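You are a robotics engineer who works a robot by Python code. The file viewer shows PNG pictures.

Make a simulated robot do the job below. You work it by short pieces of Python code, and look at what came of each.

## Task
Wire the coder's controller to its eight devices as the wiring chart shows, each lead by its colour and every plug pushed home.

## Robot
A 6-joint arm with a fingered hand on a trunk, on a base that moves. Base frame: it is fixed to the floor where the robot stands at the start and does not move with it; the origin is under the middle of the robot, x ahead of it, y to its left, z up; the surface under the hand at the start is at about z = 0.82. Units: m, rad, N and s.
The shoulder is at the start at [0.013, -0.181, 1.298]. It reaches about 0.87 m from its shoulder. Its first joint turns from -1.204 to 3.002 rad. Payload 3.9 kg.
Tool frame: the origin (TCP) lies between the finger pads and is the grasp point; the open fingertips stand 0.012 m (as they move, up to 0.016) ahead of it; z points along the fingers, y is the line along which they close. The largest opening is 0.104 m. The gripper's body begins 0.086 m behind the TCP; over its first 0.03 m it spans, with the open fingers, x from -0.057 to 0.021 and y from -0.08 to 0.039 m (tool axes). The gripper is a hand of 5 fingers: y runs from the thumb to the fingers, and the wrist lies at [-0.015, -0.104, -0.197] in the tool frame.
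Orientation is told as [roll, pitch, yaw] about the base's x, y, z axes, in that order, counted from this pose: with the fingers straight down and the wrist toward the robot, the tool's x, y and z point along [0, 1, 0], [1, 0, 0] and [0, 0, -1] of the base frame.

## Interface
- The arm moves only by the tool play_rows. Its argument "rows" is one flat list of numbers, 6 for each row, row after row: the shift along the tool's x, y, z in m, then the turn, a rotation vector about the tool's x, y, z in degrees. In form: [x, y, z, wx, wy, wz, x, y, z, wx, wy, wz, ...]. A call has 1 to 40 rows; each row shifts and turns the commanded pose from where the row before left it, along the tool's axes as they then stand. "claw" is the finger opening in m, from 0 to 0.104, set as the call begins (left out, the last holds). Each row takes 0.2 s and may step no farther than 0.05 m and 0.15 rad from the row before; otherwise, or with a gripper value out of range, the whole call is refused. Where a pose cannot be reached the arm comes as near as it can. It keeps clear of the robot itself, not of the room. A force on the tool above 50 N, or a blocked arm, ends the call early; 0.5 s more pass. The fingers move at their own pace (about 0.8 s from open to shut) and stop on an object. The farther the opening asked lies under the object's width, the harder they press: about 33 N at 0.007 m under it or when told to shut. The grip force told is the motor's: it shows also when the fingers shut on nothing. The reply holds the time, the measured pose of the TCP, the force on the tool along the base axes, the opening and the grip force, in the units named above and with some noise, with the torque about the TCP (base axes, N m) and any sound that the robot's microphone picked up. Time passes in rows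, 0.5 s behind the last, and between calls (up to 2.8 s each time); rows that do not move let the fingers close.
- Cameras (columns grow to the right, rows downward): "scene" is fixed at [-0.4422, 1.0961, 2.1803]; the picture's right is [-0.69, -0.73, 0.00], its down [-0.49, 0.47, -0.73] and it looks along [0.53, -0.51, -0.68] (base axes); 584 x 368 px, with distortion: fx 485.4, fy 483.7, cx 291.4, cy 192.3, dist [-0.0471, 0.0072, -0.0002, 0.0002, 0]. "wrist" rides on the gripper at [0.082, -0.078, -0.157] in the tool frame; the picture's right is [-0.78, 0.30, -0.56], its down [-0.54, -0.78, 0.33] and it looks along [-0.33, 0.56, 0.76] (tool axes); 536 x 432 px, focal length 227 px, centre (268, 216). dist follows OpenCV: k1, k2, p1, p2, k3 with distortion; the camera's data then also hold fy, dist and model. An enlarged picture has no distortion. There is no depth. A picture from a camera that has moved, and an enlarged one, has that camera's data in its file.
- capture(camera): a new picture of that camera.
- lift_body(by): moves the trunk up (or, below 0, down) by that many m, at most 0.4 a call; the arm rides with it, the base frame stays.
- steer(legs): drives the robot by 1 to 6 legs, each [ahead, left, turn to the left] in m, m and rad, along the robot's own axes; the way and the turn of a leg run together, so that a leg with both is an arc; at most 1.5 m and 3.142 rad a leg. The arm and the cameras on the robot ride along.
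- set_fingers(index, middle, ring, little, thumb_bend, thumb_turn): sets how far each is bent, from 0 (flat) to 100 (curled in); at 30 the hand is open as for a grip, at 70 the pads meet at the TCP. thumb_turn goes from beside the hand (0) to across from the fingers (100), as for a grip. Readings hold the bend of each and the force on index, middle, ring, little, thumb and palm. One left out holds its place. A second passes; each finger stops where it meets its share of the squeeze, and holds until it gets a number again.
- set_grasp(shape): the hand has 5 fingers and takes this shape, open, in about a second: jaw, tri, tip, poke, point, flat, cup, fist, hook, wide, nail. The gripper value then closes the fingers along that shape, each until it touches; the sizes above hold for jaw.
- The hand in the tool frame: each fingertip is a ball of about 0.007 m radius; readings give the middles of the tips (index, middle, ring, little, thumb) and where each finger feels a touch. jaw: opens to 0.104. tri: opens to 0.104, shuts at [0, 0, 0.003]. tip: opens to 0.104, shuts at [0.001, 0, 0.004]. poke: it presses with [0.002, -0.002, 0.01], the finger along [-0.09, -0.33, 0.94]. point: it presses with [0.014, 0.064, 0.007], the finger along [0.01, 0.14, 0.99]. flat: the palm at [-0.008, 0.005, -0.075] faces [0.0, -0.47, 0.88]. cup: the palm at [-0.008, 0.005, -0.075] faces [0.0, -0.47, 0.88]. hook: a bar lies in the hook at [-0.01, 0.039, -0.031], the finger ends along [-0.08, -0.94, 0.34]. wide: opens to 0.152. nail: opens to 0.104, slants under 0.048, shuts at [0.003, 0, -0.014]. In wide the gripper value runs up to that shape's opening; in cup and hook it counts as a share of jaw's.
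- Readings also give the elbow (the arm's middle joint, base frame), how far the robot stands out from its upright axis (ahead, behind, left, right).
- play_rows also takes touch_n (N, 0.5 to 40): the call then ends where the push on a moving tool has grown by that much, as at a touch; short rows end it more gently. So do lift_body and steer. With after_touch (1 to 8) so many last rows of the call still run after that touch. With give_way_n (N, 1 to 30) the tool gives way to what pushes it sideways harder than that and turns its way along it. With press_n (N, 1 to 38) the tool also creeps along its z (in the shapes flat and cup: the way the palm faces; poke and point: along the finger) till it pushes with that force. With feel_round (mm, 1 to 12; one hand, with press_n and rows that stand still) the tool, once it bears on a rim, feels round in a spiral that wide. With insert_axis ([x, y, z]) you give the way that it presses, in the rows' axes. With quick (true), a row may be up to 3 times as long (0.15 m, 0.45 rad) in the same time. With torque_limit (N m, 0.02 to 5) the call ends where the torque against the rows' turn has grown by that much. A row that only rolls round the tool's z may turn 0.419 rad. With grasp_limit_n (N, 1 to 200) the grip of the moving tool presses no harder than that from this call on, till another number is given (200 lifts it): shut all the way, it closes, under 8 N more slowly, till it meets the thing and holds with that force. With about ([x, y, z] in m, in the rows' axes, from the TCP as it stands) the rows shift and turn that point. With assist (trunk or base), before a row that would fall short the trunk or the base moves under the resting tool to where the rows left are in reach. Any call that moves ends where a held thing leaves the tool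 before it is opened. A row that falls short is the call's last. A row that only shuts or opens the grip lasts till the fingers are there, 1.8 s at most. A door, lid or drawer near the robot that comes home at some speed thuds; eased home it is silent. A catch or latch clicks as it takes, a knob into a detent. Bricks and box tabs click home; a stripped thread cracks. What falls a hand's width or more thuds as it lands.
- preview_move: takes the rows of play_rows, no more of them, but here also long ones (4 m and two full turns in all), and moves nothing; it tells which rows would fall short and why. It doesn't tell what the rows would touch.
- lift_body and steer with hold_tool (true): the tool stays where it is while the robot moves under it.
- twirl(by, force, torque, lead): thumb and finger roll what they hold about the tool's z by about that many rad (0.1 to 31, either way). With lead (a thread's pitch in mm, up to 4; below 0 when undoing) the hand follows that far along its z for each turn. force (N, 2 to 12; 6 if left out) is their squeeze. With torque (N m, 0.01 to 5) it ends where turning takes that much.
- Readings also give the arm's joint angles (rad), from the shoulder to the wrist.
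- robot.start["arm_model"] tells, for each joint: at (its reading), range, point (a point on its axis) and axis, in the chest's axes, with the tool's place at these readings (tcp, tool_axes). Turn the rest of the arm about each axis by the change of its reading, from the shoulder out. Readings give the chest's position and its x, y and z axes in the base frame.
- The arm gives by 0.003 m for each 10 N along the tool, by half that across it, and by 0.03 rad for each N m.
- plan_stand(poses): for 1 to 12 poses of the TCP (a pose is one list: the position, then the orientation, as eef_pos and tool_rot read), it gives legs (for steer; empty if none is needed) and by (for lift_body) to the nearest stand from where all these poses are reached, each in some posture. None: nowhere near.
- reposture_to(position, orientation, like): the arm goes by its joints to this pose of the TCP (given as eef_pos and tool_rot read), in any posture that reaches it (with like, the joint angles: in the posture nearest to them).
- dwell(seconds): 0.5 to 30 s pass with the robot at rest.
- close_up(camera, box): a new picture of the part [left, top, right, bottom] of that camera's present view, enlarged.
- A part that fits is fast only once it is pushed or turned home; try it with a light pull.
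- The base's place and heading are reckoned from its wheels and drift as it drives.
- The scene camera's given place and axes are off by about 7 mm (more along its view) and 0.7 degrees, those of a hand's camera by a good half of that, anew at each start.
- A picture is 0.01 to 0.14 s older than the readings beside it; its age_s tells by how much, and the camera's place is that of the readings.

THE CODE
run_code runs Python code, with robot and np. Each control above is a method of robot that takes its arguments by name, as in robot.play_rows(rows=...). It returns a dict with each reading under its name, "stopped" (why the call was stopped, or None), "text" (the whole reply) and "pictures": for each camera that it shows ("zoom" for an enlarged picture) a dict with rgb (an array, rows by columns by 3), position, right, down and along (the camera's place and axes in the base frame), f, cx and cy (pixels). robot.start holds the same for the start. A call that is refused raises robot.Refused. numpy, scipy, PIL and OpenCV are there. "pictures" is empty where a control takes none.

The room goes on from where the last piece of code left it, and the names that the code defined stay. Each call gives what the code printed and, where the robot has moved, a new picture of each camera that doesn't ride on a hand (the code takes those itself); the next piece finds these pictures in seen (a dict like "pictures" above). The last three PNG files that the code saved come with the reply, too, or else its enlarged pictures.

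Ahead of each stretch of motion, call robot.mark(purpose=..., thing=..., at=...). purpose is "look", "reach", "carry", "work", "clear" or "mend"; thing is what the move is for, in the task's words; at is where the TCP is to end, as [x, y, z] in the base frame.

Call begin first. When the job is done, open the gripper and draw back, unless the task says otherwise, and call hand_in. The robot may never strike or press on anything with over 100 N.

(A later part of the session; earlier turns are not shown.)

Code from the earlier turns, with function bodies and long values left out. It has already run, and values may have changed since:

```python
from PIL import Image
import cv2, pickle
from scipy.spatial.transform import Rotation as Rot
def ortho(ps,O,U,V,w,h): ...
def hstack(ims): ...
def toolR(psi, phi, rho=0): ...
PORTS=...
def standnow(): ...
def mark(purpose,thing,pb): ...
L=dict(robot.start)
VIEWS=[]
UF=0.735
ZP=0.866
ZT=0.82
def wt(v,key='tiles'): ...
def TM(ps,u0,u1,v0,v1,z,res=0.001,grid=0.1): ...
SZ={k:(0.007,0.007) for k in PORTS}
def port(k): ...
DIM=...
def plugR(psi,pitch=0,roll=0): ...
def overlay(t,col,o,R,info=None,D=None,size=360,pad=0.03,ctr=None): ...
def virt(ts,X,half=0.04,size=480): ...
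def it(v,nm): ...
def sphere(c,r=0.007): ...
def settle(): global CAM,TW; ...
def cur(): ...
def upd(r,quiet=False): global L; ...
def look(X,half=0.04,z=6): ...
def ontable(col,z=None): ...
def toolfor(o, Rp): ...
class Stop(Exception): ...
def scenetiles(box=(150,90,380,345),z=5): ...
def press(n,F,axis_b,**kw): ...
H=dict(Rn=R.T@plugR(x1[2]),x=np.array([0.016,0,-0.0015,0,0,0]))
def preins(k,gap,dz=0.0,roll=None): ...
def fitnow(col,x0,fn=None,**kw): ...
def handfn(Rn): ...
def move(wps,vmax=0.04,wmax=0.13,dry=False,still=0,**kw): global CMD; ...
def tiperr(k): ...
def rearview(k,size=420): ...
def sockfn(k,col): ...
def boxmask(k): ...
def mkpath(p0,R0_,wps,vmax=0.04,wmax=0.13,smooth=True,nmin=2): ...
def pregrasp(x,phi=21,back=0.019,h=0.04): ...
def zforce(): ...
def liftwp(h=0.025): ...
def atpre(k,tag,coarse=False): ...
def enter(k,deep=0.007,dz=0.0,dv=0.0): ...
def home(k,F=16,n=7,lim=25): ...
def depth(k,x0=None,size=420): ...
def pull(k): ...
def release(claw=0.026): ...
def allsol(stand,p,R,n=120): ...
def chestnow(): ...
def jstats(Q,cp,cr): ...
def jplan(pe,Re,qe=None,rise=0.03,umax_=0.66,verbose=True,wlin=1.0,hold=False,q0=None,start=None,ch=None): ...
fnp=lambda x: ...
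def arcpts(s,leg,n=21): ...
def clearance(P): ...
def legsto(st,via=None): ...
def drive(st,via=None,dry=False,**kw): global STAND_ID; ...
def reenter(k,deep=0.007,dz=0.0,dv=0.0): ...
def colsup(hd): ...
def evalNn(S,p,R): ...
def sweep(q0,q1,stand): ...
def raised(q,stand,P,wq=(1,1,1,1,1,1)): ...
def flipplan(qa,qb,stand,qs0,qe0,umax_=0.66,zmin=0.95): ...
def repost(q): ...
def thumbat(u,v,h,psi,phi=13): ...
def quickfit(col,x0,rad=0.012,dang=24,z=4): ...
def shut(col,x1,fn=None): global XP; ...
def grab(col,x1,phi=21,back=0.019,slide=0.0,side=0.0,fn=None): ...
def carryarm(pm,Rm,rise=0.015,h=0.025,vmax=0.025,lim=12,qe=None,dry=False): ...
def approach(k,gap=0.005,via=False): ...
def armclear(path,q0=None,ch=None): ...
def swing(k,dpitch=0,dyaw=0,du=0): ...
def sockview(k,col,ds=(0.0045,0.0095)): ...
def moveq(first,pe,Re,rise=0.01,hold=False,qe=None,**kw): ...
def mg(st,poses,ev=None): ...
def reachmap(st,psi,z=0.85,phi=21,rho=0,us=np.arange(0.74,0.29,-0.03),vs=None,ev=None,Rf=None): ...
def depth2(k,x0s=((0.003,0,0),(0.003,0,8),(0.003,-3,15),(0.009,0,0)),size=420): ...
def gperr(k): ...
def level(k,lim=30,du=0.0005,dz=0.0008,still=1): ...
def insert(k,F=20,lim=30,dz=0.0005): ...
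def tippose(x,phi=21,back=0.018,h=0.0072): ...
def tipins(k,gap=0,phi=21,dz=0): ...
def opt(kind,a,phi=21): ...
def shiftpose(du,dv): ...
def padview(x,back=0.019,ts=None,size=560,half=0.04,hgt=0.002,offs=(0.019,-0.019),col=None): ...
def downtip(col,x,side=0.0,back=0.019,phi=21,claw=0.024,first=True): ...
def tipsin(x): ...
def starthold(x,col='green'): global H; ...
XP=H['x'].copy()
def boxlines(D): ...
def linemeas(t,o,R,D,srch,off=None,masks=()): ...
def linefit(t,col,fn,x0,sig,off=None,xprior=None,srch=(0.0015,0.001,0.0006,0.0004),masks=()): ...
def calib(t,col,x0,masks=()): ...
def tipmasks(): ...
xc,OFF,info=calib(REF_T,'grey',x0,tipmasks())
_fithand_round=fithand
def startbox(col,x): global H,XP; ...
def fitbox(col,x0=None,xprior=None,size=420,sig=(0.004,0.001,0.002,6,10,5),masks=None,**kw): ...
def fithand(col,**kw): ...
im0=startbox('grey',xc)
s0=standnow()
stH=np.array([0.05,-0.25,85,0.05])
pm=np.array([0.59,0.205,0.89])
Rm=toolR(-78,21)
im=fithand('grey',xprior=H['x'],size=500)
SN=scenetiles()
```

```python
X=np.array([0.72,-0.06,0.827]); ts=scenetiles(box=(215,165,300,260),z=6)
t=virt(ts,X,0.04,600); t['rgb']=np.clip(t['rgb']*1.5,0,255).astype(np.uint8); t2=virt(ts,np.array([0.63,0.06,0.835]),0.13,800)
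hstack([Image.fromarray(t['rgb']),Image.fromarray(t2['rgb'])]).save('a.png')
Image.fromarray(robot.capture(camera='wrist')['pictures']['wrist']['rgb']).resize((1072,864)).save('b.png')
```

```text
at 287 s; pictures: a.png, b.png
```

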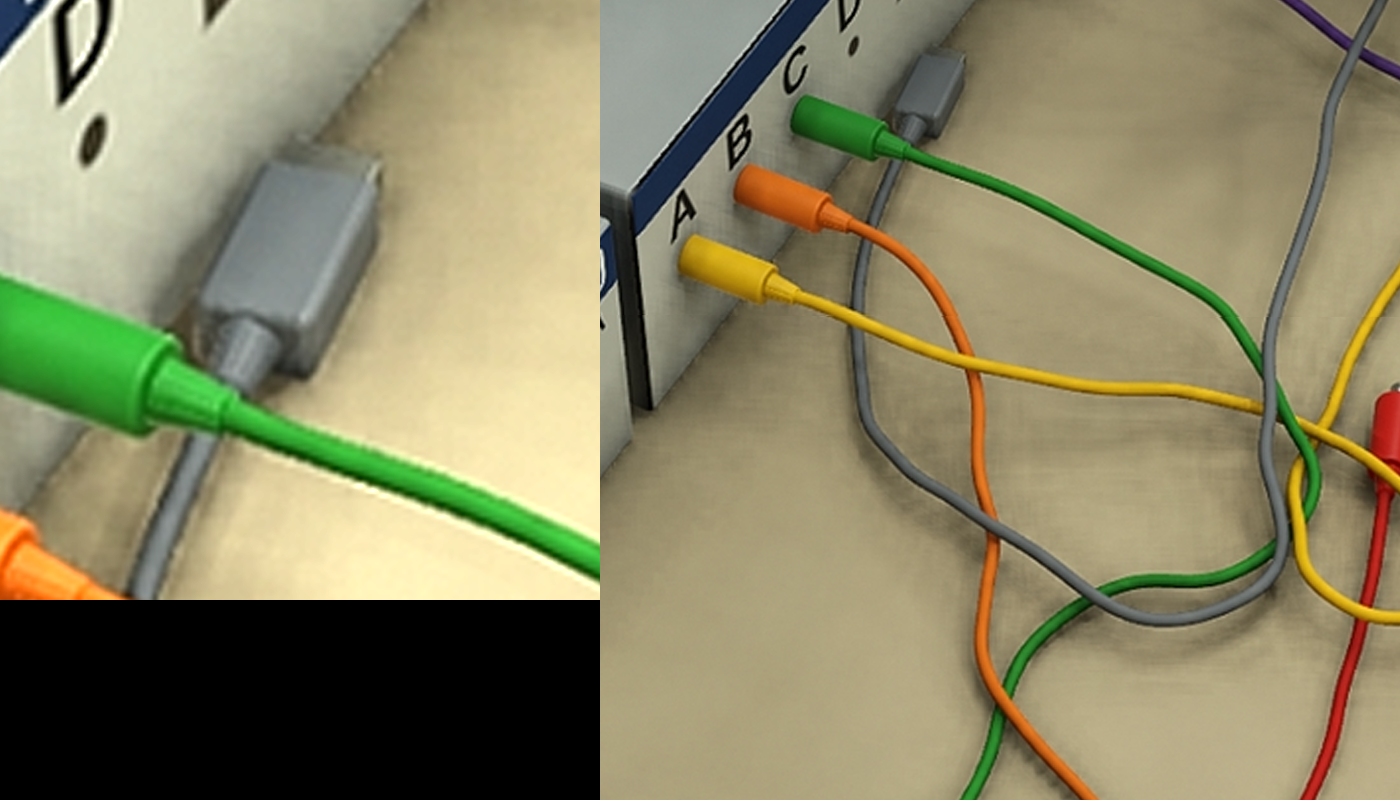

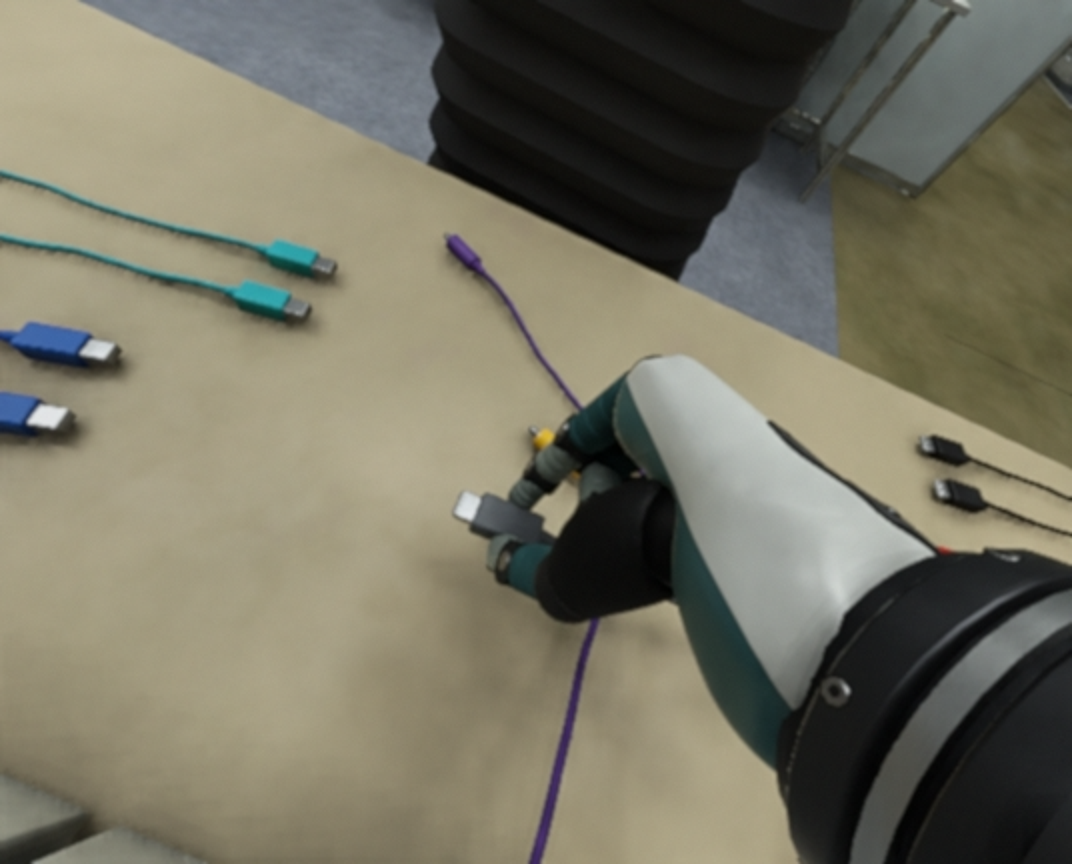

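```python
pm,Rm=preins('H',0.05,dz=0.010); print(pm,mg(standnow(),[(pm,Rm)]),mg(standnow(),[preins('H',-0.016)]))
moveq([],pm,Rm,rise=0.0,hold=True,vmax=0.025,wmax=0.125)
settle(); XP=H['x'].copy()
atpre('H','preH',coarse=True).save('a.png')
```

```text
[ 0.655 -0.183  0.886] 0.12139153637645156 0.3253265461603427
jplan qe [-0.67  1.4   1.41 -1.99  1.48 -0.03] min sv 0.031 flips 0 elbow 1.22 col 0.34 max tilt 21
[[0.587, -0.186, 0.89], [0.598, -0.186, 0.889], [0.609, -0.186, 0.889], [0.621, -0.186, 0.889], [0.632, -0.184, 0.888], [0.644, -0.184, 0.887], [0.655, -0.183, 0.886]]
t 290.4 stop None tcp [ 652.4 -184.1  886.4] rd-cam [-0.2 -2.4 -0. ] F [-0.2 -0.  -0.3] w 0.0097 g 6.7 ff 7.7 7.9
    ['touch: [[0.0002, 0.008, 0.0044], -, -, -, [0.0004, -0.009, 0.0024]]']
    miss mm [-2.6 -0.8  0.1] deg [-0.31  0.25 -0.11] margin 0.20
in hand: ahead,left,up mm [19.  -0.8 -1.9] yaw,pitch,roll [-3.5  7.8 -1.6] n 86 good 79 rms 0.06
coarse score 4.9 of 5: yaw 0.0 du 3 dv -6
located; shift mm [-0.   0.2] yaw 0.00 stand [ 0.051 -0.25  84.695  0.05 ] resid dv,dz {'F': (0.0, 0.0)}
tip - socket mm [-49.9  -7.1  11.7] yaw,pitch,roll [-0.4  2.  -1.3]
at 293 s; pictures: scene, a.png
```

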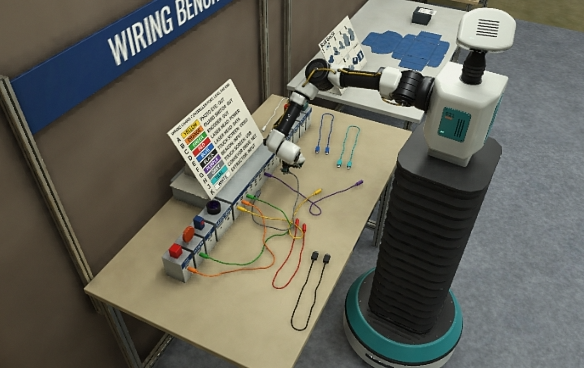

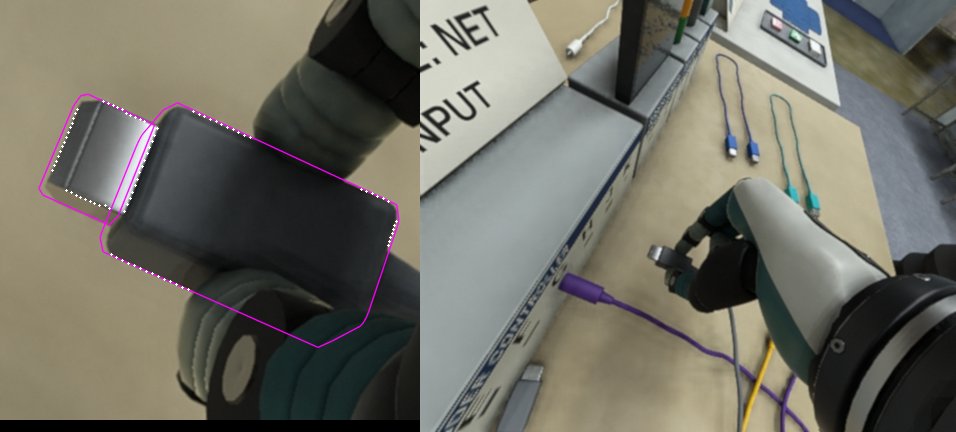

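```python
print(SZ)
def faceview(ts,v0,v1,res=0.00025,z0=0.85,z1=0.90):
    w=int((v1-v0)/res); h=int((z1-z0)/res); im=np.ascontiguousarray(ortho(ts,[UF,v1,z1],[0,-res,0],[0,0,-res],w,h)).astype(np.uint8)
    im=np.clip(im*1.4,0,255).astype(np.uint8)
    for k,pv in PORTS.items():
        if v0<pv<v1:
            a,b=SZ[k]; cv2.rectangle(im,(int((v1-pv-a/2)/res),int((z1-ZP-b/2)/res)),(int((v1-pv+a/2)/res),int((z1-ZP+b/2)/res)),(255,0,255),1)
    return Image.fromarray(im)
v=VIEWS[-1]; faceview(wt(v),-0.29,-0.04,res=0.0002).save('a.png'); print(wt(v)[0]['position'])
```

```text
{'guard': (0.007, 0.007), 'enc': (0.007, 0.007), 'photo': (0.007, 0.007), 'power': (0.007, 0.007), 'data': (0.013, 0.009), 'A': (0.007, 0.007), 'B': (0.007, 0.007), 'C': (0.007, 0.007), 'D': (0.007, 0.007), 'E': (0.013, 0.009), 'F': (0.015, 0.005), 'G': (0.007, 0.007), 'H': (0.013, 0.005), 'J': (0.013, 0.009), 'K': (0.007, 0.007), 'video': (0.015, 0.005), 'usb': (0.013, 0.005), 'beacon': (0.007, 0.007), 'extr': (0.007, 0.007), 'conv': (0.013, 0.009)}
[ 0.694 -0.116  1.067]
at 293 s; pictures: a.png
```

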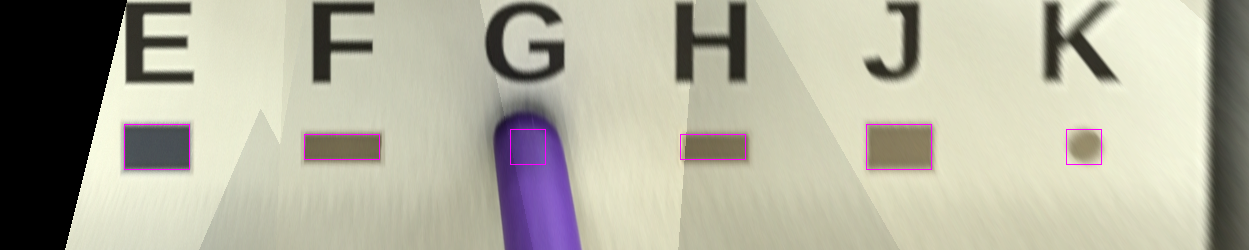

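```python
im=approach('H',gap=0.006)
p,R=cur(); c=port('H')-[0.012,0,0]; t=virt([look(c,z=6)],c,0.025,500)
hstack([im,Image.fromarray(t['rgb'])]).save('a.png')
```

```text
end q [-0.43  1.26  1.11 -2.14  1.52 -0.35]
   arm clearance 0.038 ('cam', array([ 0.767, -0.11 ,  1.057]))
t 294.9 stop None tcp [ 698.6 -182.4  876.8] rd-cam [ 0.7 -1.9 -0.7] F [-1.4 -0.3  0.2] w 0.0097 g 6.5 ff 7.6 7.6
    ['touch: [[0.001, 0.0075, 0.0036], -, -, -, [0.0008, -0.0094, 0.0025]]']
    miss mm [-0.9  0.8  1. ] deg [ 0.14 -0.01  0.09] margin 0.49
in hand: ahead,left,up mm [19.  -1.  -3.1] yaw,pitch,roll [-5.4 10.7  0. ] n 86 good 82 rms 0.07
tip - socket mm [-6.8 -0.2  1.2] yaw,pitch,roll [-1.8  2.8  1.6]
at 296 s; pictures: scene, a.png
```

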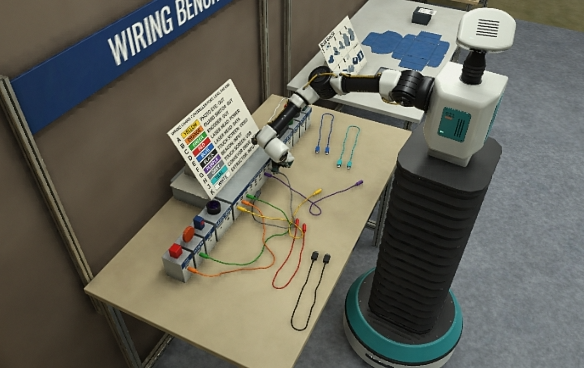

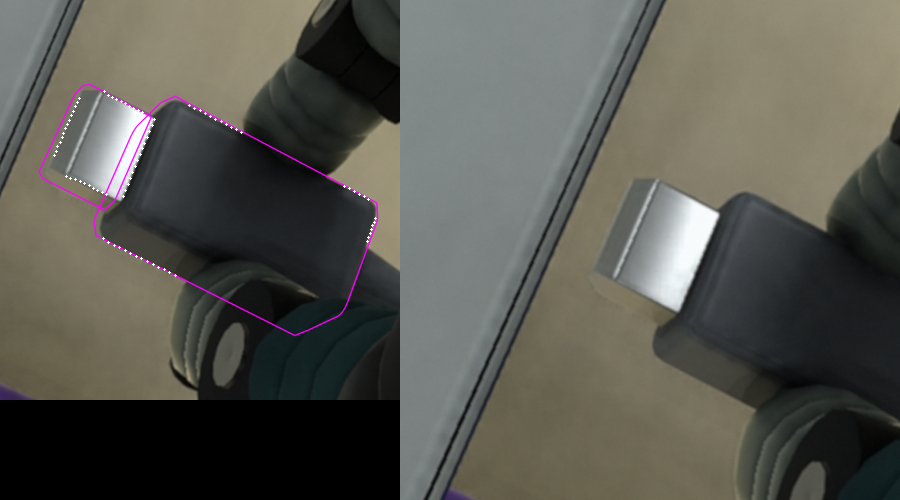

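```python
_boxlines0=boxlines
CAMX=[0.0]
def boxlines(D):
    ln=_boxlines0(D); th,Lt=D['th'],D['Lt']
    if CAMX[0]>0.003:
        X,n=ln['front']; X=X.copy(); X[:,2]=th/2; X[:,1]=np.linspace(-D['tw']/2+0.001,D['tw']/2-0.001,len(X)); ln['front']=(X,n)
    if CAMX[0]>Lt+0.003:
        X,n=ln['tipfront']; X=X.copy(); X[:,2]*=-1; ln['tipfront']=(X,n)
    return ln
_linemeas0=linemeas
def linemeas(t,o,R,D,srch,off=None,masks=()):
    CAMX[0]=float(((t['position']-o)@R)[0]); return _linemeas0(t,o,R,D,srch,off,masks)
im=fithand('grey',xprior=XP,size=700); tiperr('H'); print(CAMX,{k:round(float(np.median(r))*1000,2) for k,r in H['info']['rr'].items()}); im.save('a.png')
```

```text
in hand: ahead,left,up mm [18.2 -1.3 -4. ] yaw,pitch,roll [-3.6 15.  -0.2] n 86 good 85 rms 0.04
tip - socket mm [-7.4  0.4  2.4] yaw,pitch,roll [-0.2  7.2  1.6]
[0.04697042361063151] {'tipfar': 0.01, 'tipnear': -0.04, 'tipfront': 0.02, 'front': -0.03, 'far': -0.05, 'rear': -0.01, 'near': 0.0}
at 296 s; pictures: a.png
```

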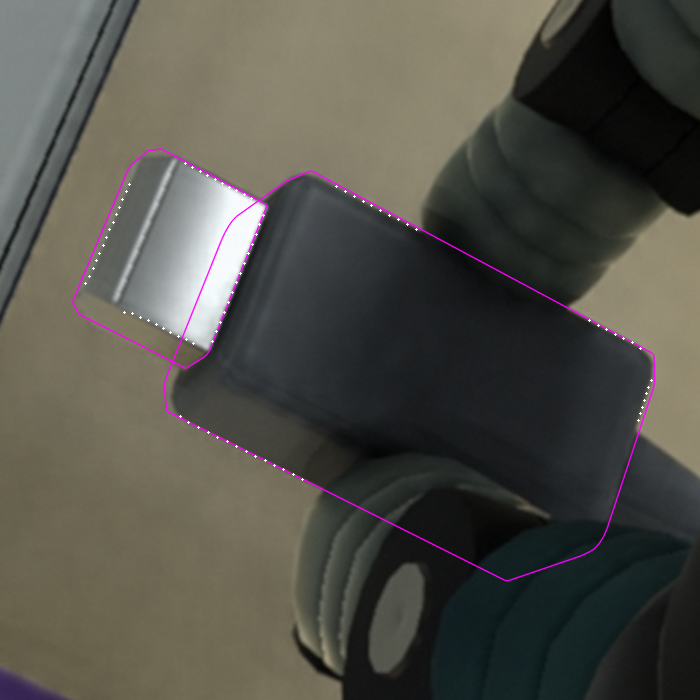

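```python
def align(k,gap=0.003,keep=0.0,dz=0.0):
    """put the tip on the socket's axis at this gap; leave 'keep' degrees of nose-up pitch"""
    Rp=plugR(0,keep,H.get('roll',0) if DIM[H['col']]['kind']=='round' else 0); tip=port(k)+[-gap,0,dz]
    pe,Re=toolfor(tip-Rp[:,0]*DIM[H['col']]['Lt'],Rp); p,R=cur()
    if armclear([(pe,Re),(pe+[0.015,0,0],Re)])<0.005: raise Stop('arm')
    move([(pe,Re)],vmax=0.003,wmax=0.04); im=fithand(H['col'],xprior=H['x'],size=400); tiperr(k); return im
im=align('H',0.003,keep=3); im.save('a.png')
```

```text
arm clearance 0.030 ('cam', array([ 0.775, -0.105,  1.052]))
t 296.8 stop None tcp [ 702.8 -183.1  875.3] rd-cam [ 2.3 -1.3  1. ] F [ 0.5 -0.4 -0.3] w 0.0097 g 5.9 ff 7.4 7.7
    ['touch: [[0.0015, 0.0081, 0.0037], -, -, -, [-0.0002, -0.0093, 0.0032]]']
    miss mm [-0.5 -0.4 -1.3] deg [ 0.22  0.04 -0.27] margin 0.43
in hand: ahead,left,up mm [16.7 -2.4 -5.6] yaw,pitch,roll [-1.2 21.5  0.1] n 60 good 59 rms 0.06
tip - socket mm [-4.5 -0.6 -0. ] yaw,pitch,roll [2.  9.5 1. ]
at 297 s; pictures: scene, a.png
```

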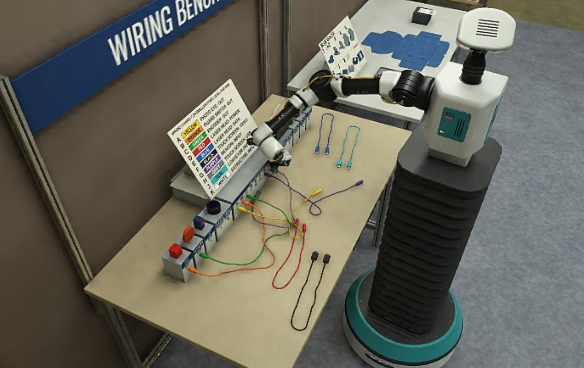

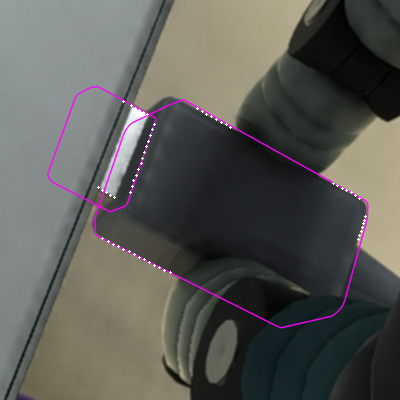

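```python
xg=np.array([0.0182,-0.0013,-0.004,-3.6,15,-0.2])
def fitmasked(k,xg,size=500,sig=(0.001,0.0004,0.0006,2,3,1)):
    col=H['col']; fn,mid=handfn(H['Rn']); o,R=fn(xg); c=o-0.011*R[:,0]; t=virt([look(c,0.03,z=6)],c,0.027,700)
    x,info=linefit(t,col,fn,xg,sig,H['off'],masks=tipmasks()+[boxmask(k)],srch=(0.0008,0.0005,0.0004)); o,Rp=fn(x); p,Rt=cur(); H.update(x=x,o=Rt.T@(o-p),R=Rt.T@Rp,info=info)
    print('in hand',(x[:3]*1000).round(1),x[3:].round(1),'n',info['n'],'good',info['good'],'rms %.2f'%info['rms'],list(info['rr']))
    if t['rgb'].mean()<120: t['rgb']=np.clip(t['rgb']*1.4,0,255).astype(np.uint8)
    return overlay(t,col,o,Rp,info,size=size,pad=0.024)
im=fitmasked('H',xg,700); tiperr('H'); im.save('a.png')
```

```text
in hand [18.6 -1.6 -4.2] [-3.6 17.8 -0.8] n 51 good 50 rms 0.03 ['front', 'far', 'rear', 'near']
tip - socket mm [-3.  -0.9 -0.2] yaw,pitch,roll [-0.3  5.7 -0.4]
at 300 s; pictures: a.png
```

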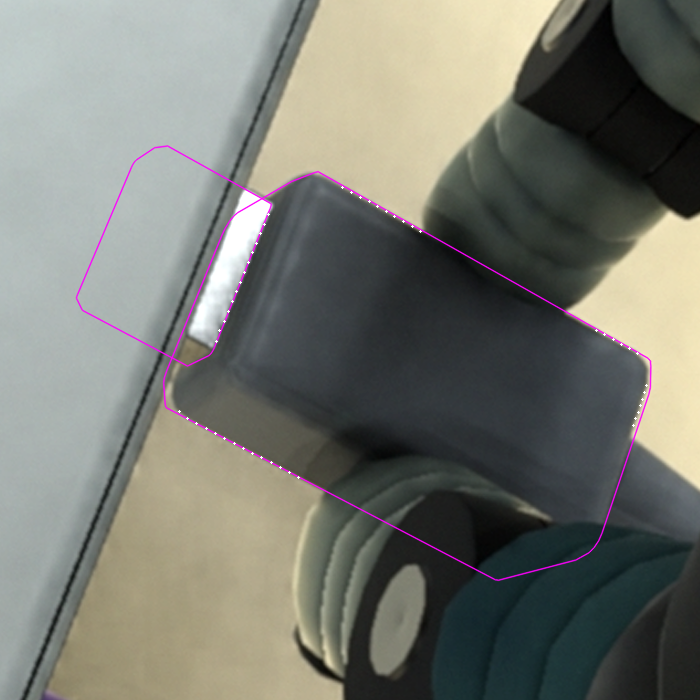

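```python
im0=fitmasked('H',H['x'],360)
e=enter('H',deep=0.006,dz=-0.0002); ims=[im0,rearview('H',360)]
if e[0]>0.002:
    ok=level('H',30,dz=0.0003); ims.append(fitmasked('H',H['x']+[0,0,0,0,-4,0],360,sig=(0.002,0.0006,0.001,3,6,2))); tiperr('H')
hstack(ims).save('a.png')
```

```text
in hand [19.  -1.5 -4.5] [-5.3 19.2 -0.8] n 51 good 51 rms 0.03 ['front', 'far', 'rear', 'near']
tip - socket mm [-2.7 -1.7  0.4] yaw,pitch,roll [-1.9  7.2 -0.8]
t 304.7 stop stopped in row 6: the force on the tool changed by as much as was asked; the commanded pose now lies on the row's line, as far along as the tool got tcp [ 707.9 -181.8  875.3] rd-cam [ 0.8 -2.6  0.5] F [-1.  -1.  -0.5] w 0.0089 g 10.4 ff 10.8 9.9
    ['touch: [[0.0019, 0.0082, 0.0041], -, -, -, [0.0001, -0.0094, 0.0033]]', "stopped in row 6: the force on the tool changed by as much as was asked; the commanded pose now lies on the row's line, as far along as the tool got"]
    miss mm [-3.6 -0.4  0.6] deg [-0.03  0.09  0.06] margin 0.42
tip - socket mm [ 2.4 -0.4  0.4] yaw,pitch,roll [-1.9  7.1 -0.8]
   grip point off axis mm [ 0.5 -3.1]
t 306.3 stop None tcp [ 707.7 -182.2  879.6] rd-cam [ 1.8 -2.5  0.5] F [-2.8  1.3 -0.4] w 0.0065 g 13.9 ff 14.4 14.2
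    ['touch: [[0.0012, 0.0092, 0.0045], -, -, -, [0.0005, -0.0077, 0.0024]]']
    miss mm [-0.7  0.1  0.9] deg [-0.04  0.02  0.06] margin 0.42
   now [0.1 1.2]
in hand [19.  -1.6 -4.4] [-6.5 17.7 -0.9] n 5 good 4 rms 0.11 ['far']
tip - socket mm [ 2.1 -1.4  4. ] yaw,pitch,roll [-3.   5.5 -1.1]
at 306 s; pictures: scene, a.png
```

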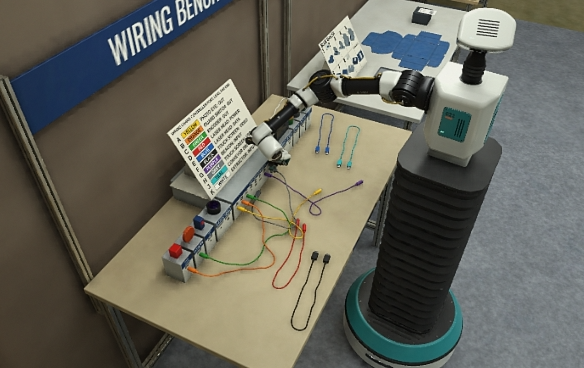

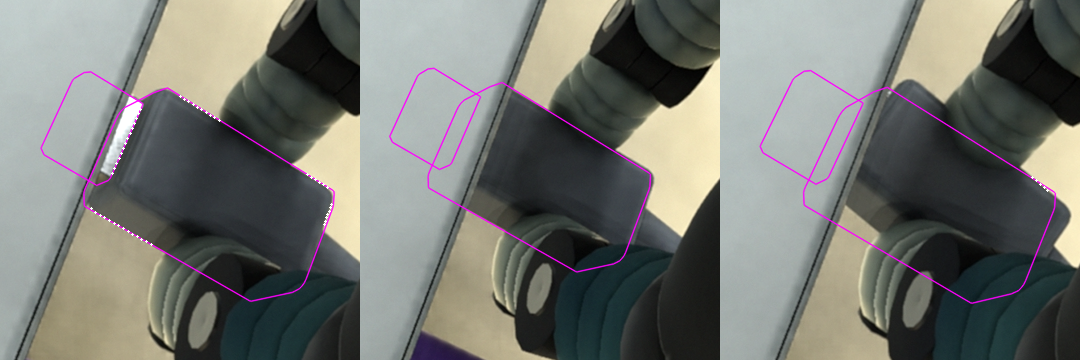

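```python
c=port('H')-[0.02,0,0]; t=virt([look(c,z=6)],c,0.03,700); t['rgb']=np.clip(t['rgb']*1.4,0,255).astype(np.uint8)
fn=sockfn('H','grey'); im=overlay(t,'grey',*fn([0.002,0,0]),size=700,pad=0.03,ctr=c)
ts=scenetiles(box=(245,140,305,190),z=6); t2=virt(ts,c,0.04,700); t2['rgb']=np.clip(t2['rgb']*1.4,0,255).astype(np.uint8)
hstack([im,overlay(t2,'grey',*fn([0.002,0,0]),size=700,pad=0.04,ctr=c)]).save('a.png')
print(L['fingertips'],L['touch'] if 'touch' in L else '')
```

```text
[[0.0014, 0.0106, 0.0039], [-0.0088, -0.0021, -0.0588], [-0.0249, -0.004, -0.0651], [-0.0373, -0.0055, -0.071], [0.002, -0.0138, 0.0031]] [[0.0012, 0.0092, 0.0045], None, None, None, [0.0005, -0.0077, 0.0024]]
at 306 s; pictures: a.png
```

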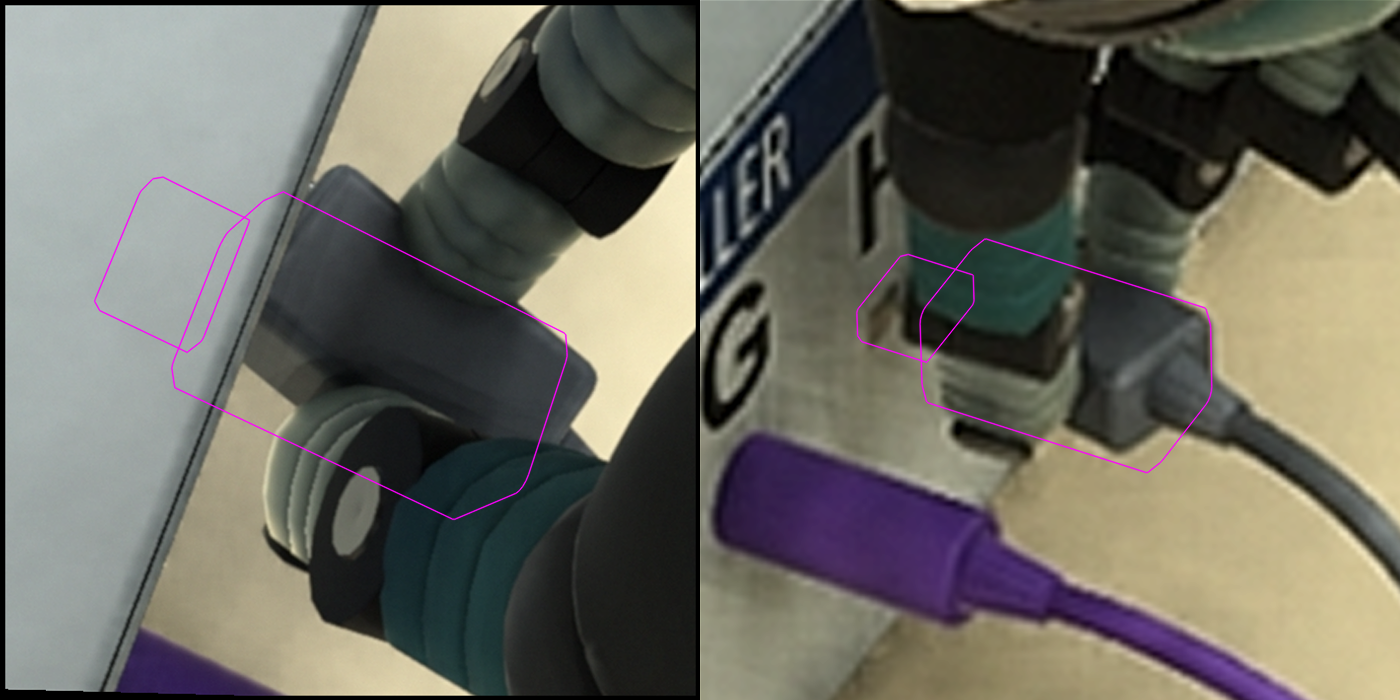

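```python
p,R=cur(); GD=np.array([0.625,-0.205,-15])
mark('mend','grey lead plug (swivelled in the pinch; lay it down to grip anew)',tippose(GD,12,0.016)[0])
p1=np.array([0.64,-0.195,0.865]); R1=toolR(-5,10)
print(mg(standnow(),[(p1,R1)]),mg(standnow(),[tippose(GD,10,0.016)]))
move([(p+[-0.02,0,0],R,0.012),(p1,R1)],vmax=0.025)
im=fithand('grey',x0=H['x']+[-0.003,0,0,-6,2,0],xprior=H['x']+[-0.003,0,0,-6,2,0],sig=(0.004,0.002,0.003,10,12,8),size=600); tiperr('H'); im.save('a.png')
```

```text
0.2785727488424812 0.3854735833881435
t 308.1 stop None tcp [ 640.  -194.4  865. ] rd-cam [ 1.  -1.4  0. ] F [-0.6  0.1  0.7] w 0.0072 g 13.6 ff 12.7 12.6
    ['touch: [[0.0046, 0.0089, 0.0049], -, -, -, [0.0046, -0.009, 0.0033]]']
    miss mm [ 0.   0.6 -0. ] deg [ 0.24  0.01 -0.03] margin 0.43
in hand: ahead,left,up mm [18.1 -2.2 -4.8] yaw,pitch,roll [-13.7  15.7   2.6] n 71 good 68 rms 0.07
tip - socket mm [-67.4 -19.1 -11.5] yaw,pitch,roll [-13.8   4.9   1.2]
at 308 s; pictures: scene, a.png
```

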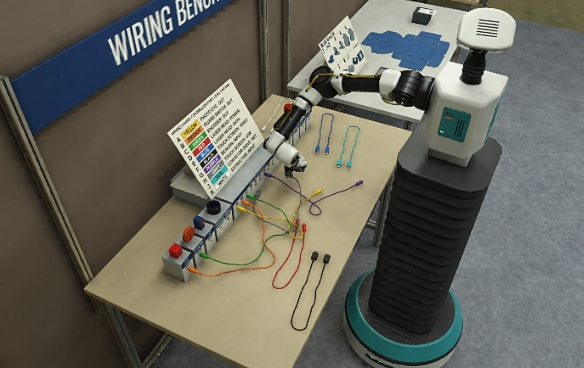

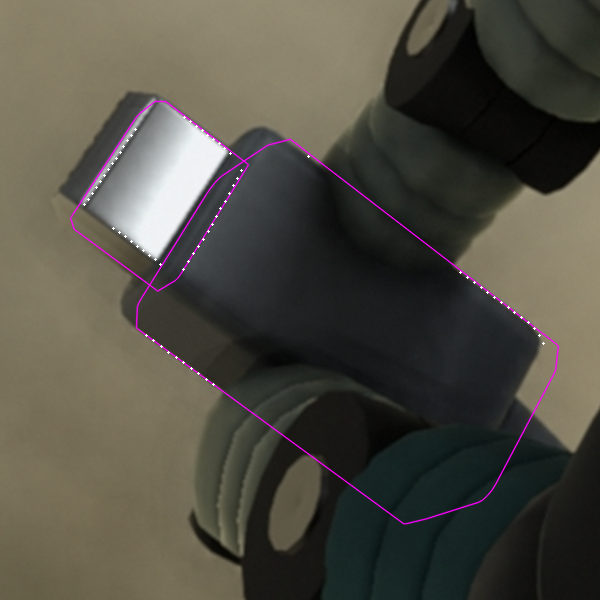

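```python
p,R=cur()
move([(p+[-0.008,0,-0.02],R,0.012),(p+[-0.008,0,-0.033],R,0.004)],touch_n=2.5)
release(0.032)
p,R=cur(); o=p+R@H['o']; x0=np.array([o[0],o[1],-14])
move([(p+[0,0,0.02],R,0.012),(p+[-0.01,0,0.05],toolR(-12,10))])
upd(robot.set_grasp(shape='tri')); print(L['bend'],L['fingertips'])
settle(); GD,ts=quickfit('grey',x0); GD,im=fitnow('grey',GD)
SN=scenetiles(); TM(SN,0.25,0.78,-0.5,0.45,0.825,res=0.0008).save('b.png')
hstack([im,Image.fromarray(CAM['rgb'])]).save('a.png')
```

```text
t 310.4 stop None tcp [ 632.7 -196.1  832.6] rd-cam [ 0.6 -2.2 -0.5] F [-0.   1.   1.2] w 0.008 g 13.1 ff 13.8 14.0
    ['touch: [[0.003, 0.0088, 0.004], -, -, -, [0.0012, -0.0086, 0.0029]]']
    miss mm [ 0.7 -1.7  0.7] deg [-0.09 -0.03 -0.09] margin 0.41
t 311.9 stop None tcp [ 632.5 -195.2  831.5] rd-cam [ 2.  -2.4  0.1] F [ 0.1 -0.8  0. ] w 0.0339 g 0.1 ff 0.1 0.0
    ['mean force: [0.17, -0.17, 0.84]']
t 313.4 stop None tcp [ 623.  -194.9  881. ] rd-cam [ 0.2 -2.1  0.7] F [ 0.4  0.6 -0.6] w 0.0338 g 0.0 ff 0.1 0.0
    miss mm [ 0.5  0.3 -0.5] deg [-0.02 -0.32  0.18] margin 0.41
t 314.3 stop None tcp [ 623.2 -195.4  881. ] rd-cam [ 0.2 -2.   0.7] F [-0.7 -0.6  0. ] w 0.1012 g 0.0 ff 0.1 0.0
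[31.0, 33.0, 95.0, 96.0, 33.0, 97.0] [[0.008, 0.0572, 0.0031], [-0.0096, 0.0553, 0.0038], [-0.0247, -0.0068, -0.0563], [-0.0362, -0.008, -0.0615], [-0.0003, -0.0579, 0.0022]]
coarse grey score 0.46 [ 659.9 -208.4  -17. ]
fit [ 660.5 -205.6] [-17.8] n 33 rms 0.32
at 314 s; pictures: scene, b.png, a.png
```

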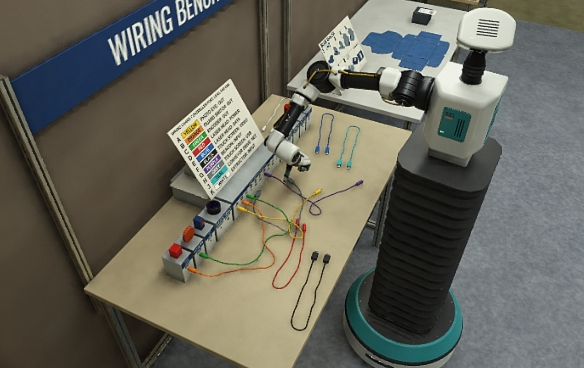

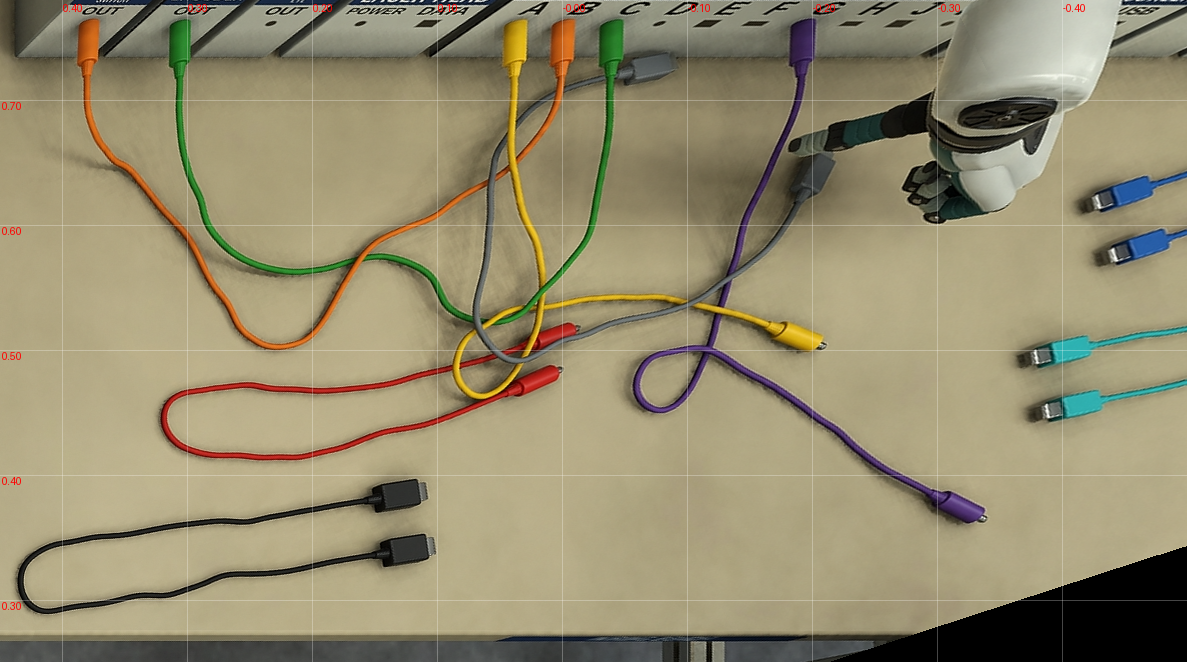

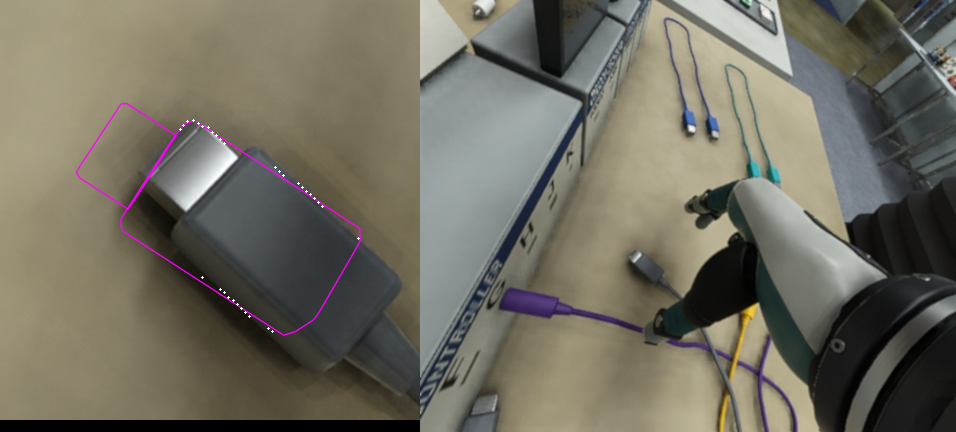

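```python
OFFS={'grey':dict(OFF)}
def fitflat(col,x0,wide=True,size=420,z=5):
    fn=ontable(col,ZT+0.00695); x0=np.array(x0,float); o,R=fn(x0); c=o-0.011*R[:,0]; t=virt([look(c,0.03,z=z)],c,0.034,880); mk=tipmasks(); best=None
    st=[(0,0,0)]+([(a,b,d) for a in (0,-0.002,0.002,-0.004,0.004,-0.008) for b in (0,-0.002,0.002) for d in (0,-6,6)] if wide else [(a,b,0) for a in (0,-0.0018,0.0018) for b in (0,-0.0015,0.0015)])
    for a,b,d in st:
        R2=plugR(x0[2]+d); o2=o-0.011*R[:,0]+0.011*R2[:,0]+a*R[:,0]+b*R[:,1]
        try: x,info=linefit(t,col,fn,[o2[0],o2[1],x0[2]+d],(0.02,0.02,30),OFFS.get(col),masks=mk,srch=(0.0014,0.0008,0.0005))
        except Exception: continue
        info['g2']=sum(int((np.abs(r)<0.00025).sum())*(2 if k in('rear','front','tipfront') else 1) for k,r in info['rr'].items())
        if best is None or info['g2']>best[1]['g2']: best=(x,info)
        if len(info['rr'])==7 and info['rms']<0.13: break
    x,info=best; print('flat fit',(x*[1000,1000,1]).round(1),'n',info['n'],'good',info['good'],'rms %.2f'%info['rms'],len(info['rr']))
    if t['rgb'].mean()<120: t['rgb']=np.clip(t['rgb']*1.4,0,255).astype(np.uint8)
    return x,overlay(t,col,*fn(x),info,size=size,pad=0.028)
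TT=np.array([-0.0004,0.0,0.0035])
def tripose(x,phi=10,back=0.0185,h=0.0085):
    R=toolR(x[2],phi); a=plugR(x[2])[:,0]; return np.array([x[0],x[1],ZT+h])-back*a-R@TT,R
_tipmasks0=tipmasks
def tipmasks():
    m=_tipmasks0()
    if L['shape']=='tri': p,R=cur(); m.append(sphere(p+R@np.array(L['fingertips'][1]),0.0072))
    return m
def tipsin(x):
    p,R=cur(); A=plugR(x[2]); print('   tips',[((p+R@np.array(L['fingertips'][k])-np.r_[x[:2],ZT])@A*1000).round(1) for k in ((0,1,4) if L['shape']=='tri' else (0,4))],L['finger forces'])
GD,im0=fitflat('grey',[0.652,-0.203,-26])
pg,Rg=tripose(GD); A=plugR(GD[2]); print(mg(standnow(),[(pg,Rg)]))
mark('reach','grey lead plug',pg)
move([(pg+[0,0,0.026]-0.003*A[:,0],Rg,0.008)],claw=0.030,still=1); tipsin(GD); print(L['bend'])
GD,im=fitflat('grey',GD,wide=False)
hstack([im0,im]).save('a.png')
```

```text
flat fit [ 652.  -205.4  -28.6] n 103 good 91 rms 0.09 7
0.33116710005558714
t 316.0 stop None tcp [ 633.1 -195.   859.7] rd-cam [ 1.  -1.8 -1.9] F [ 0.3  0.7 -0.3] w 0.0282 g 0.1 ff 0.0 0.0
    miss mm [0.2 0.1 1. ] deg [-0.09 -0.06 -0.05] margin 0.33
   tips [array([-12.6, -19.4,  36.3]), array([-30.4, -19.2,  34.5]), array([-20.9,  18.6,  37.2])] [0.0, 0.0, 0.0, 0.0, 0.0, 0.0]
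[61.0, 61.0, 95.0, 97.0, 60.0, 100.0]
flat fit [ 651.8 -206.   -28.4] n 105 good 94 rms 0.11 7
at 316 s; pictures: scene, a.png
```

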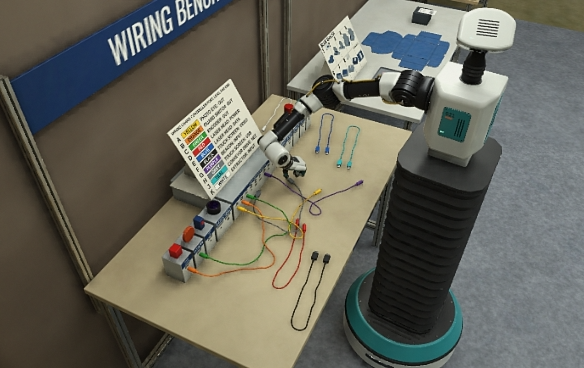

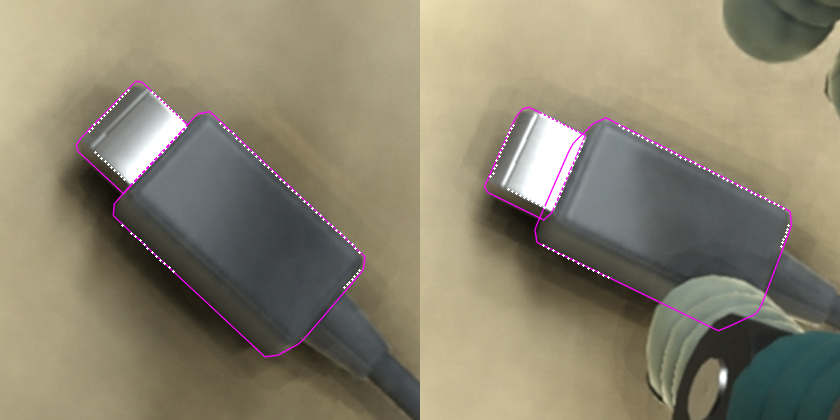

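```python
def grabtri(col,x,phi=10,back=0.0185,side=0.0,lim=14):
    pg,Rg=tripose(x,phi,back); A=plugR(x[2]); d=side*A[:,1]
    move([(pg+d+[0,0,0.012],Rg,0.01),(pg+d+[0,0,0.0005],Rg,0.005)])
    if max(L['finger forces'])<0.8: press(2,2,[0,0,-1])
    x2,im0=fitflat(col,x,wide=False); tipsin(x2)
    p,R=cur(); tz=[(p+R@np.array(L['fingertips'][k]))[2]-ZT for k in (0,1,4)]
    if min(tz)>0.0105: im0.save('a.png'); raise Stop('tips too high')
    press(5,2,[0,0,-1],claw=0.0,grasp_limit_n=lim)
    x3,_=fitflat(col,x2,wide=True); tipsin(x3); im=startbox(col,x3); H['n0']=H['info']['n']
    hstack([im0,im]).save('a.png')
def startbox(col,x):
    global H,XP
    p,R=cur(); o,Rp=ontable(col,ZT+0.00695)(x); c=o-0.011*Rp[:,0]; t=virt([look(c,0.03,z=6)],c,0.027,700)
    xc,off,info=calib(t,col,x,tipmasks()); o,Rp=ontable(col,ZT+0.00695)(xc)
    tp=np.array(L['fingertips']); mid=(tp[4]+(tp[0]+tp[1])/2)/2 if L['shape']=='tri' else tp[[0,4]].mean(0); d=Rp.T@(o-(p+R@mid))
    H=dict(Rn=R.T@Rp,mid=mid,x=np.r_[d,0,0,0],off=off,o=R.T@(o-p),R=R.T@Rp,col=col,info=info); XP=H['x'].copy(); print('in hand mm',(d*1000).round(1))
    if t['rgb'].mean()<120: t['rgb']=np.clip(t['rgb']*1.4,0,255).astype(np.uint8)
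    return overlay(t,col,o,Rp,info,size=420,pad=0.024)
grabtri('grey',GD); print(L['touch'])
```

```text
t 317.5 stop None tcp [ 635.4 -197.1  833.7] rd-cam [ 1.  -2.2 -0.4] F [-0.5  0.2  2.3] w 0.0288 g 0.1 ff 0.1 0.1
    ['touch: [-, [-0.0128, 0.0201, 0.0122], -, -, -]']
    miss mm [ 0.  -0.   0.5] deg [-0.1  -0.09 -0.25] margin 0.32
flat fit [ 652.1 -204.8  -28.4] n 105 good 96 rms 0.09 7
   tips [array([-10.5, -23.2,  10.4]), array([-26.2, -22.9,   7.8]), array([-17.2,  21.4,  10.1])] [0.1, 2.5, 0.0, 0.0, 0.1, 0.0]
t 319.5 stop None tcp [ 635.6 -196.8  833.1] rd-cam [-0.1 -3.   0.9] F [ 0.3 -0.3  0.7] w 0.0144 g 14.0 ff 6.0 12.1
    ['mean force: [0.14, -0.18, 1.17]', 'touch: [[0.0092, 0.0104, 0.0041], [-0.0102, 0.0101, 0.0037], -, -, [-0.0002, -0.0073, 0.0026]]']
flat fit [ 649.9 -207.2  -31. ] n 70 good 63 rms 0.11 7
   tips [array([ -7.9, -13.4,   9.5]), array([-25.3, -12.9,   7.7]), array([-17.8,  13.1,   9.9])] [6.0, 7.1, 0.0, 0.0, 12.1, 0.0]
calib [ 649.85 -207.19  -30.86] n 70 rms 0.034 {'tipfar': -0.37, 'tipnear': -0.36, 'tipfront': -0.16, 'front': 0.02, 'far': -0.11, 'rear': -0.38, 'near': -0.0} slopes {'tipfar': -0.01, 'tipnear': -0.02, 'tipfront': -0.1, 'front': -0.01, 'far': 0.1, 'rear': 0.02, 'near': 0.08}
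in hand mm [17.1 -0.1 -2.3]
[[0.0092, 0.0104, 0.0041], [-0.0102, 0.0101, 0.0037], None, None, [-0.0002, -0.0073, 0.0026]]
at 320 s; pictures: scene, a.png
```

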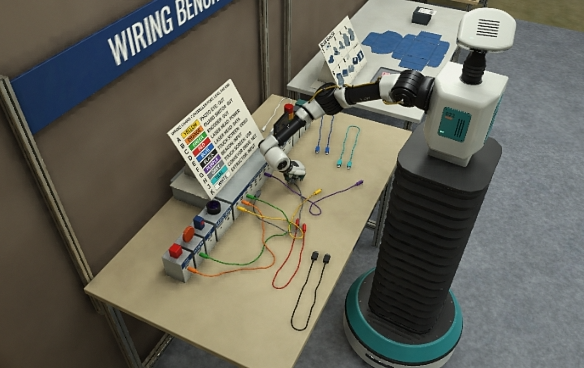

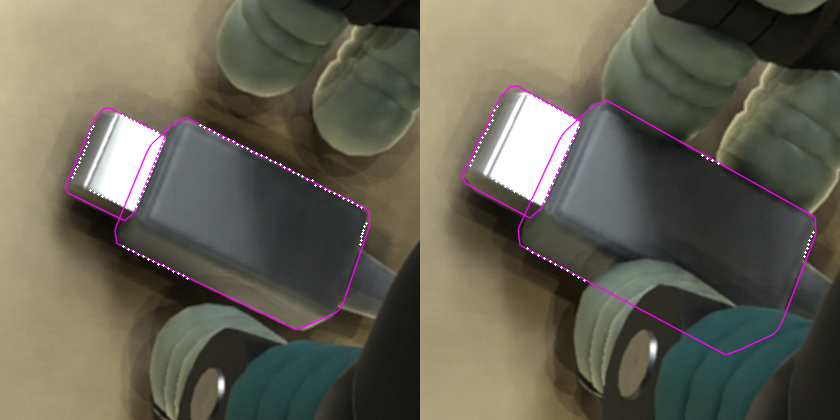

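```python
mark('carry','grey lead plug to controller socket H',preins('H',0.005)[0])
p,R=cur(); p1,R1=preins('H',0.04,dz=-0.001); p2,R2=preins('H',0.012)
wp=[liftwp(0.02),(p1,R1,0.02),(p2,R2,0.01)]
print(armclear(mkpath(p,R,wp+[preins('H',-0.016)])))
move(wp,vmax=0.02,wmax=0.1)
im=fithand('grey',xprior=XP,size=600); tiperr('H'); im.save('a.png'); print(L['finger forces'])
```

```text
arm clearance 0.032 ('cam', array([ 0.773, -0.101,  1.053]))
0.032033617981268823
t 322.5 stop None tcp [ 694.8 -180.8  876.8] rd-cam [ 2.6 -2.3 -2.6] F [-0.8 -0.4 -0.6] w 0.0135 g 14.2 ff 6.2 12.2
    ['touch: [[0.0085, 0.0101, 0.0042], [-0.0089, 0.0099, 0.0032], -, -, [-0.0008, -0.0075, 0.0033]]']
    miss mm [-1.6  0.2  0.8] deg [-0.14  0.29  0.16] margin 0.32
in hand: ahead,left,up mm [17.   0.1 -2.5] yaw,pitch,roll [ 2.1 -0.3 -2.5] n 71 good 60 rms 0.10
tip - socket mm [-13.8   1.3   0.3] yaw,pitch,roll [ 2.3 -0.6 -2.6]
[6.2, 5.7, 0.0, 0.0, 12.2, 0.0]
at 322 s; pictures: scene, a.png
```

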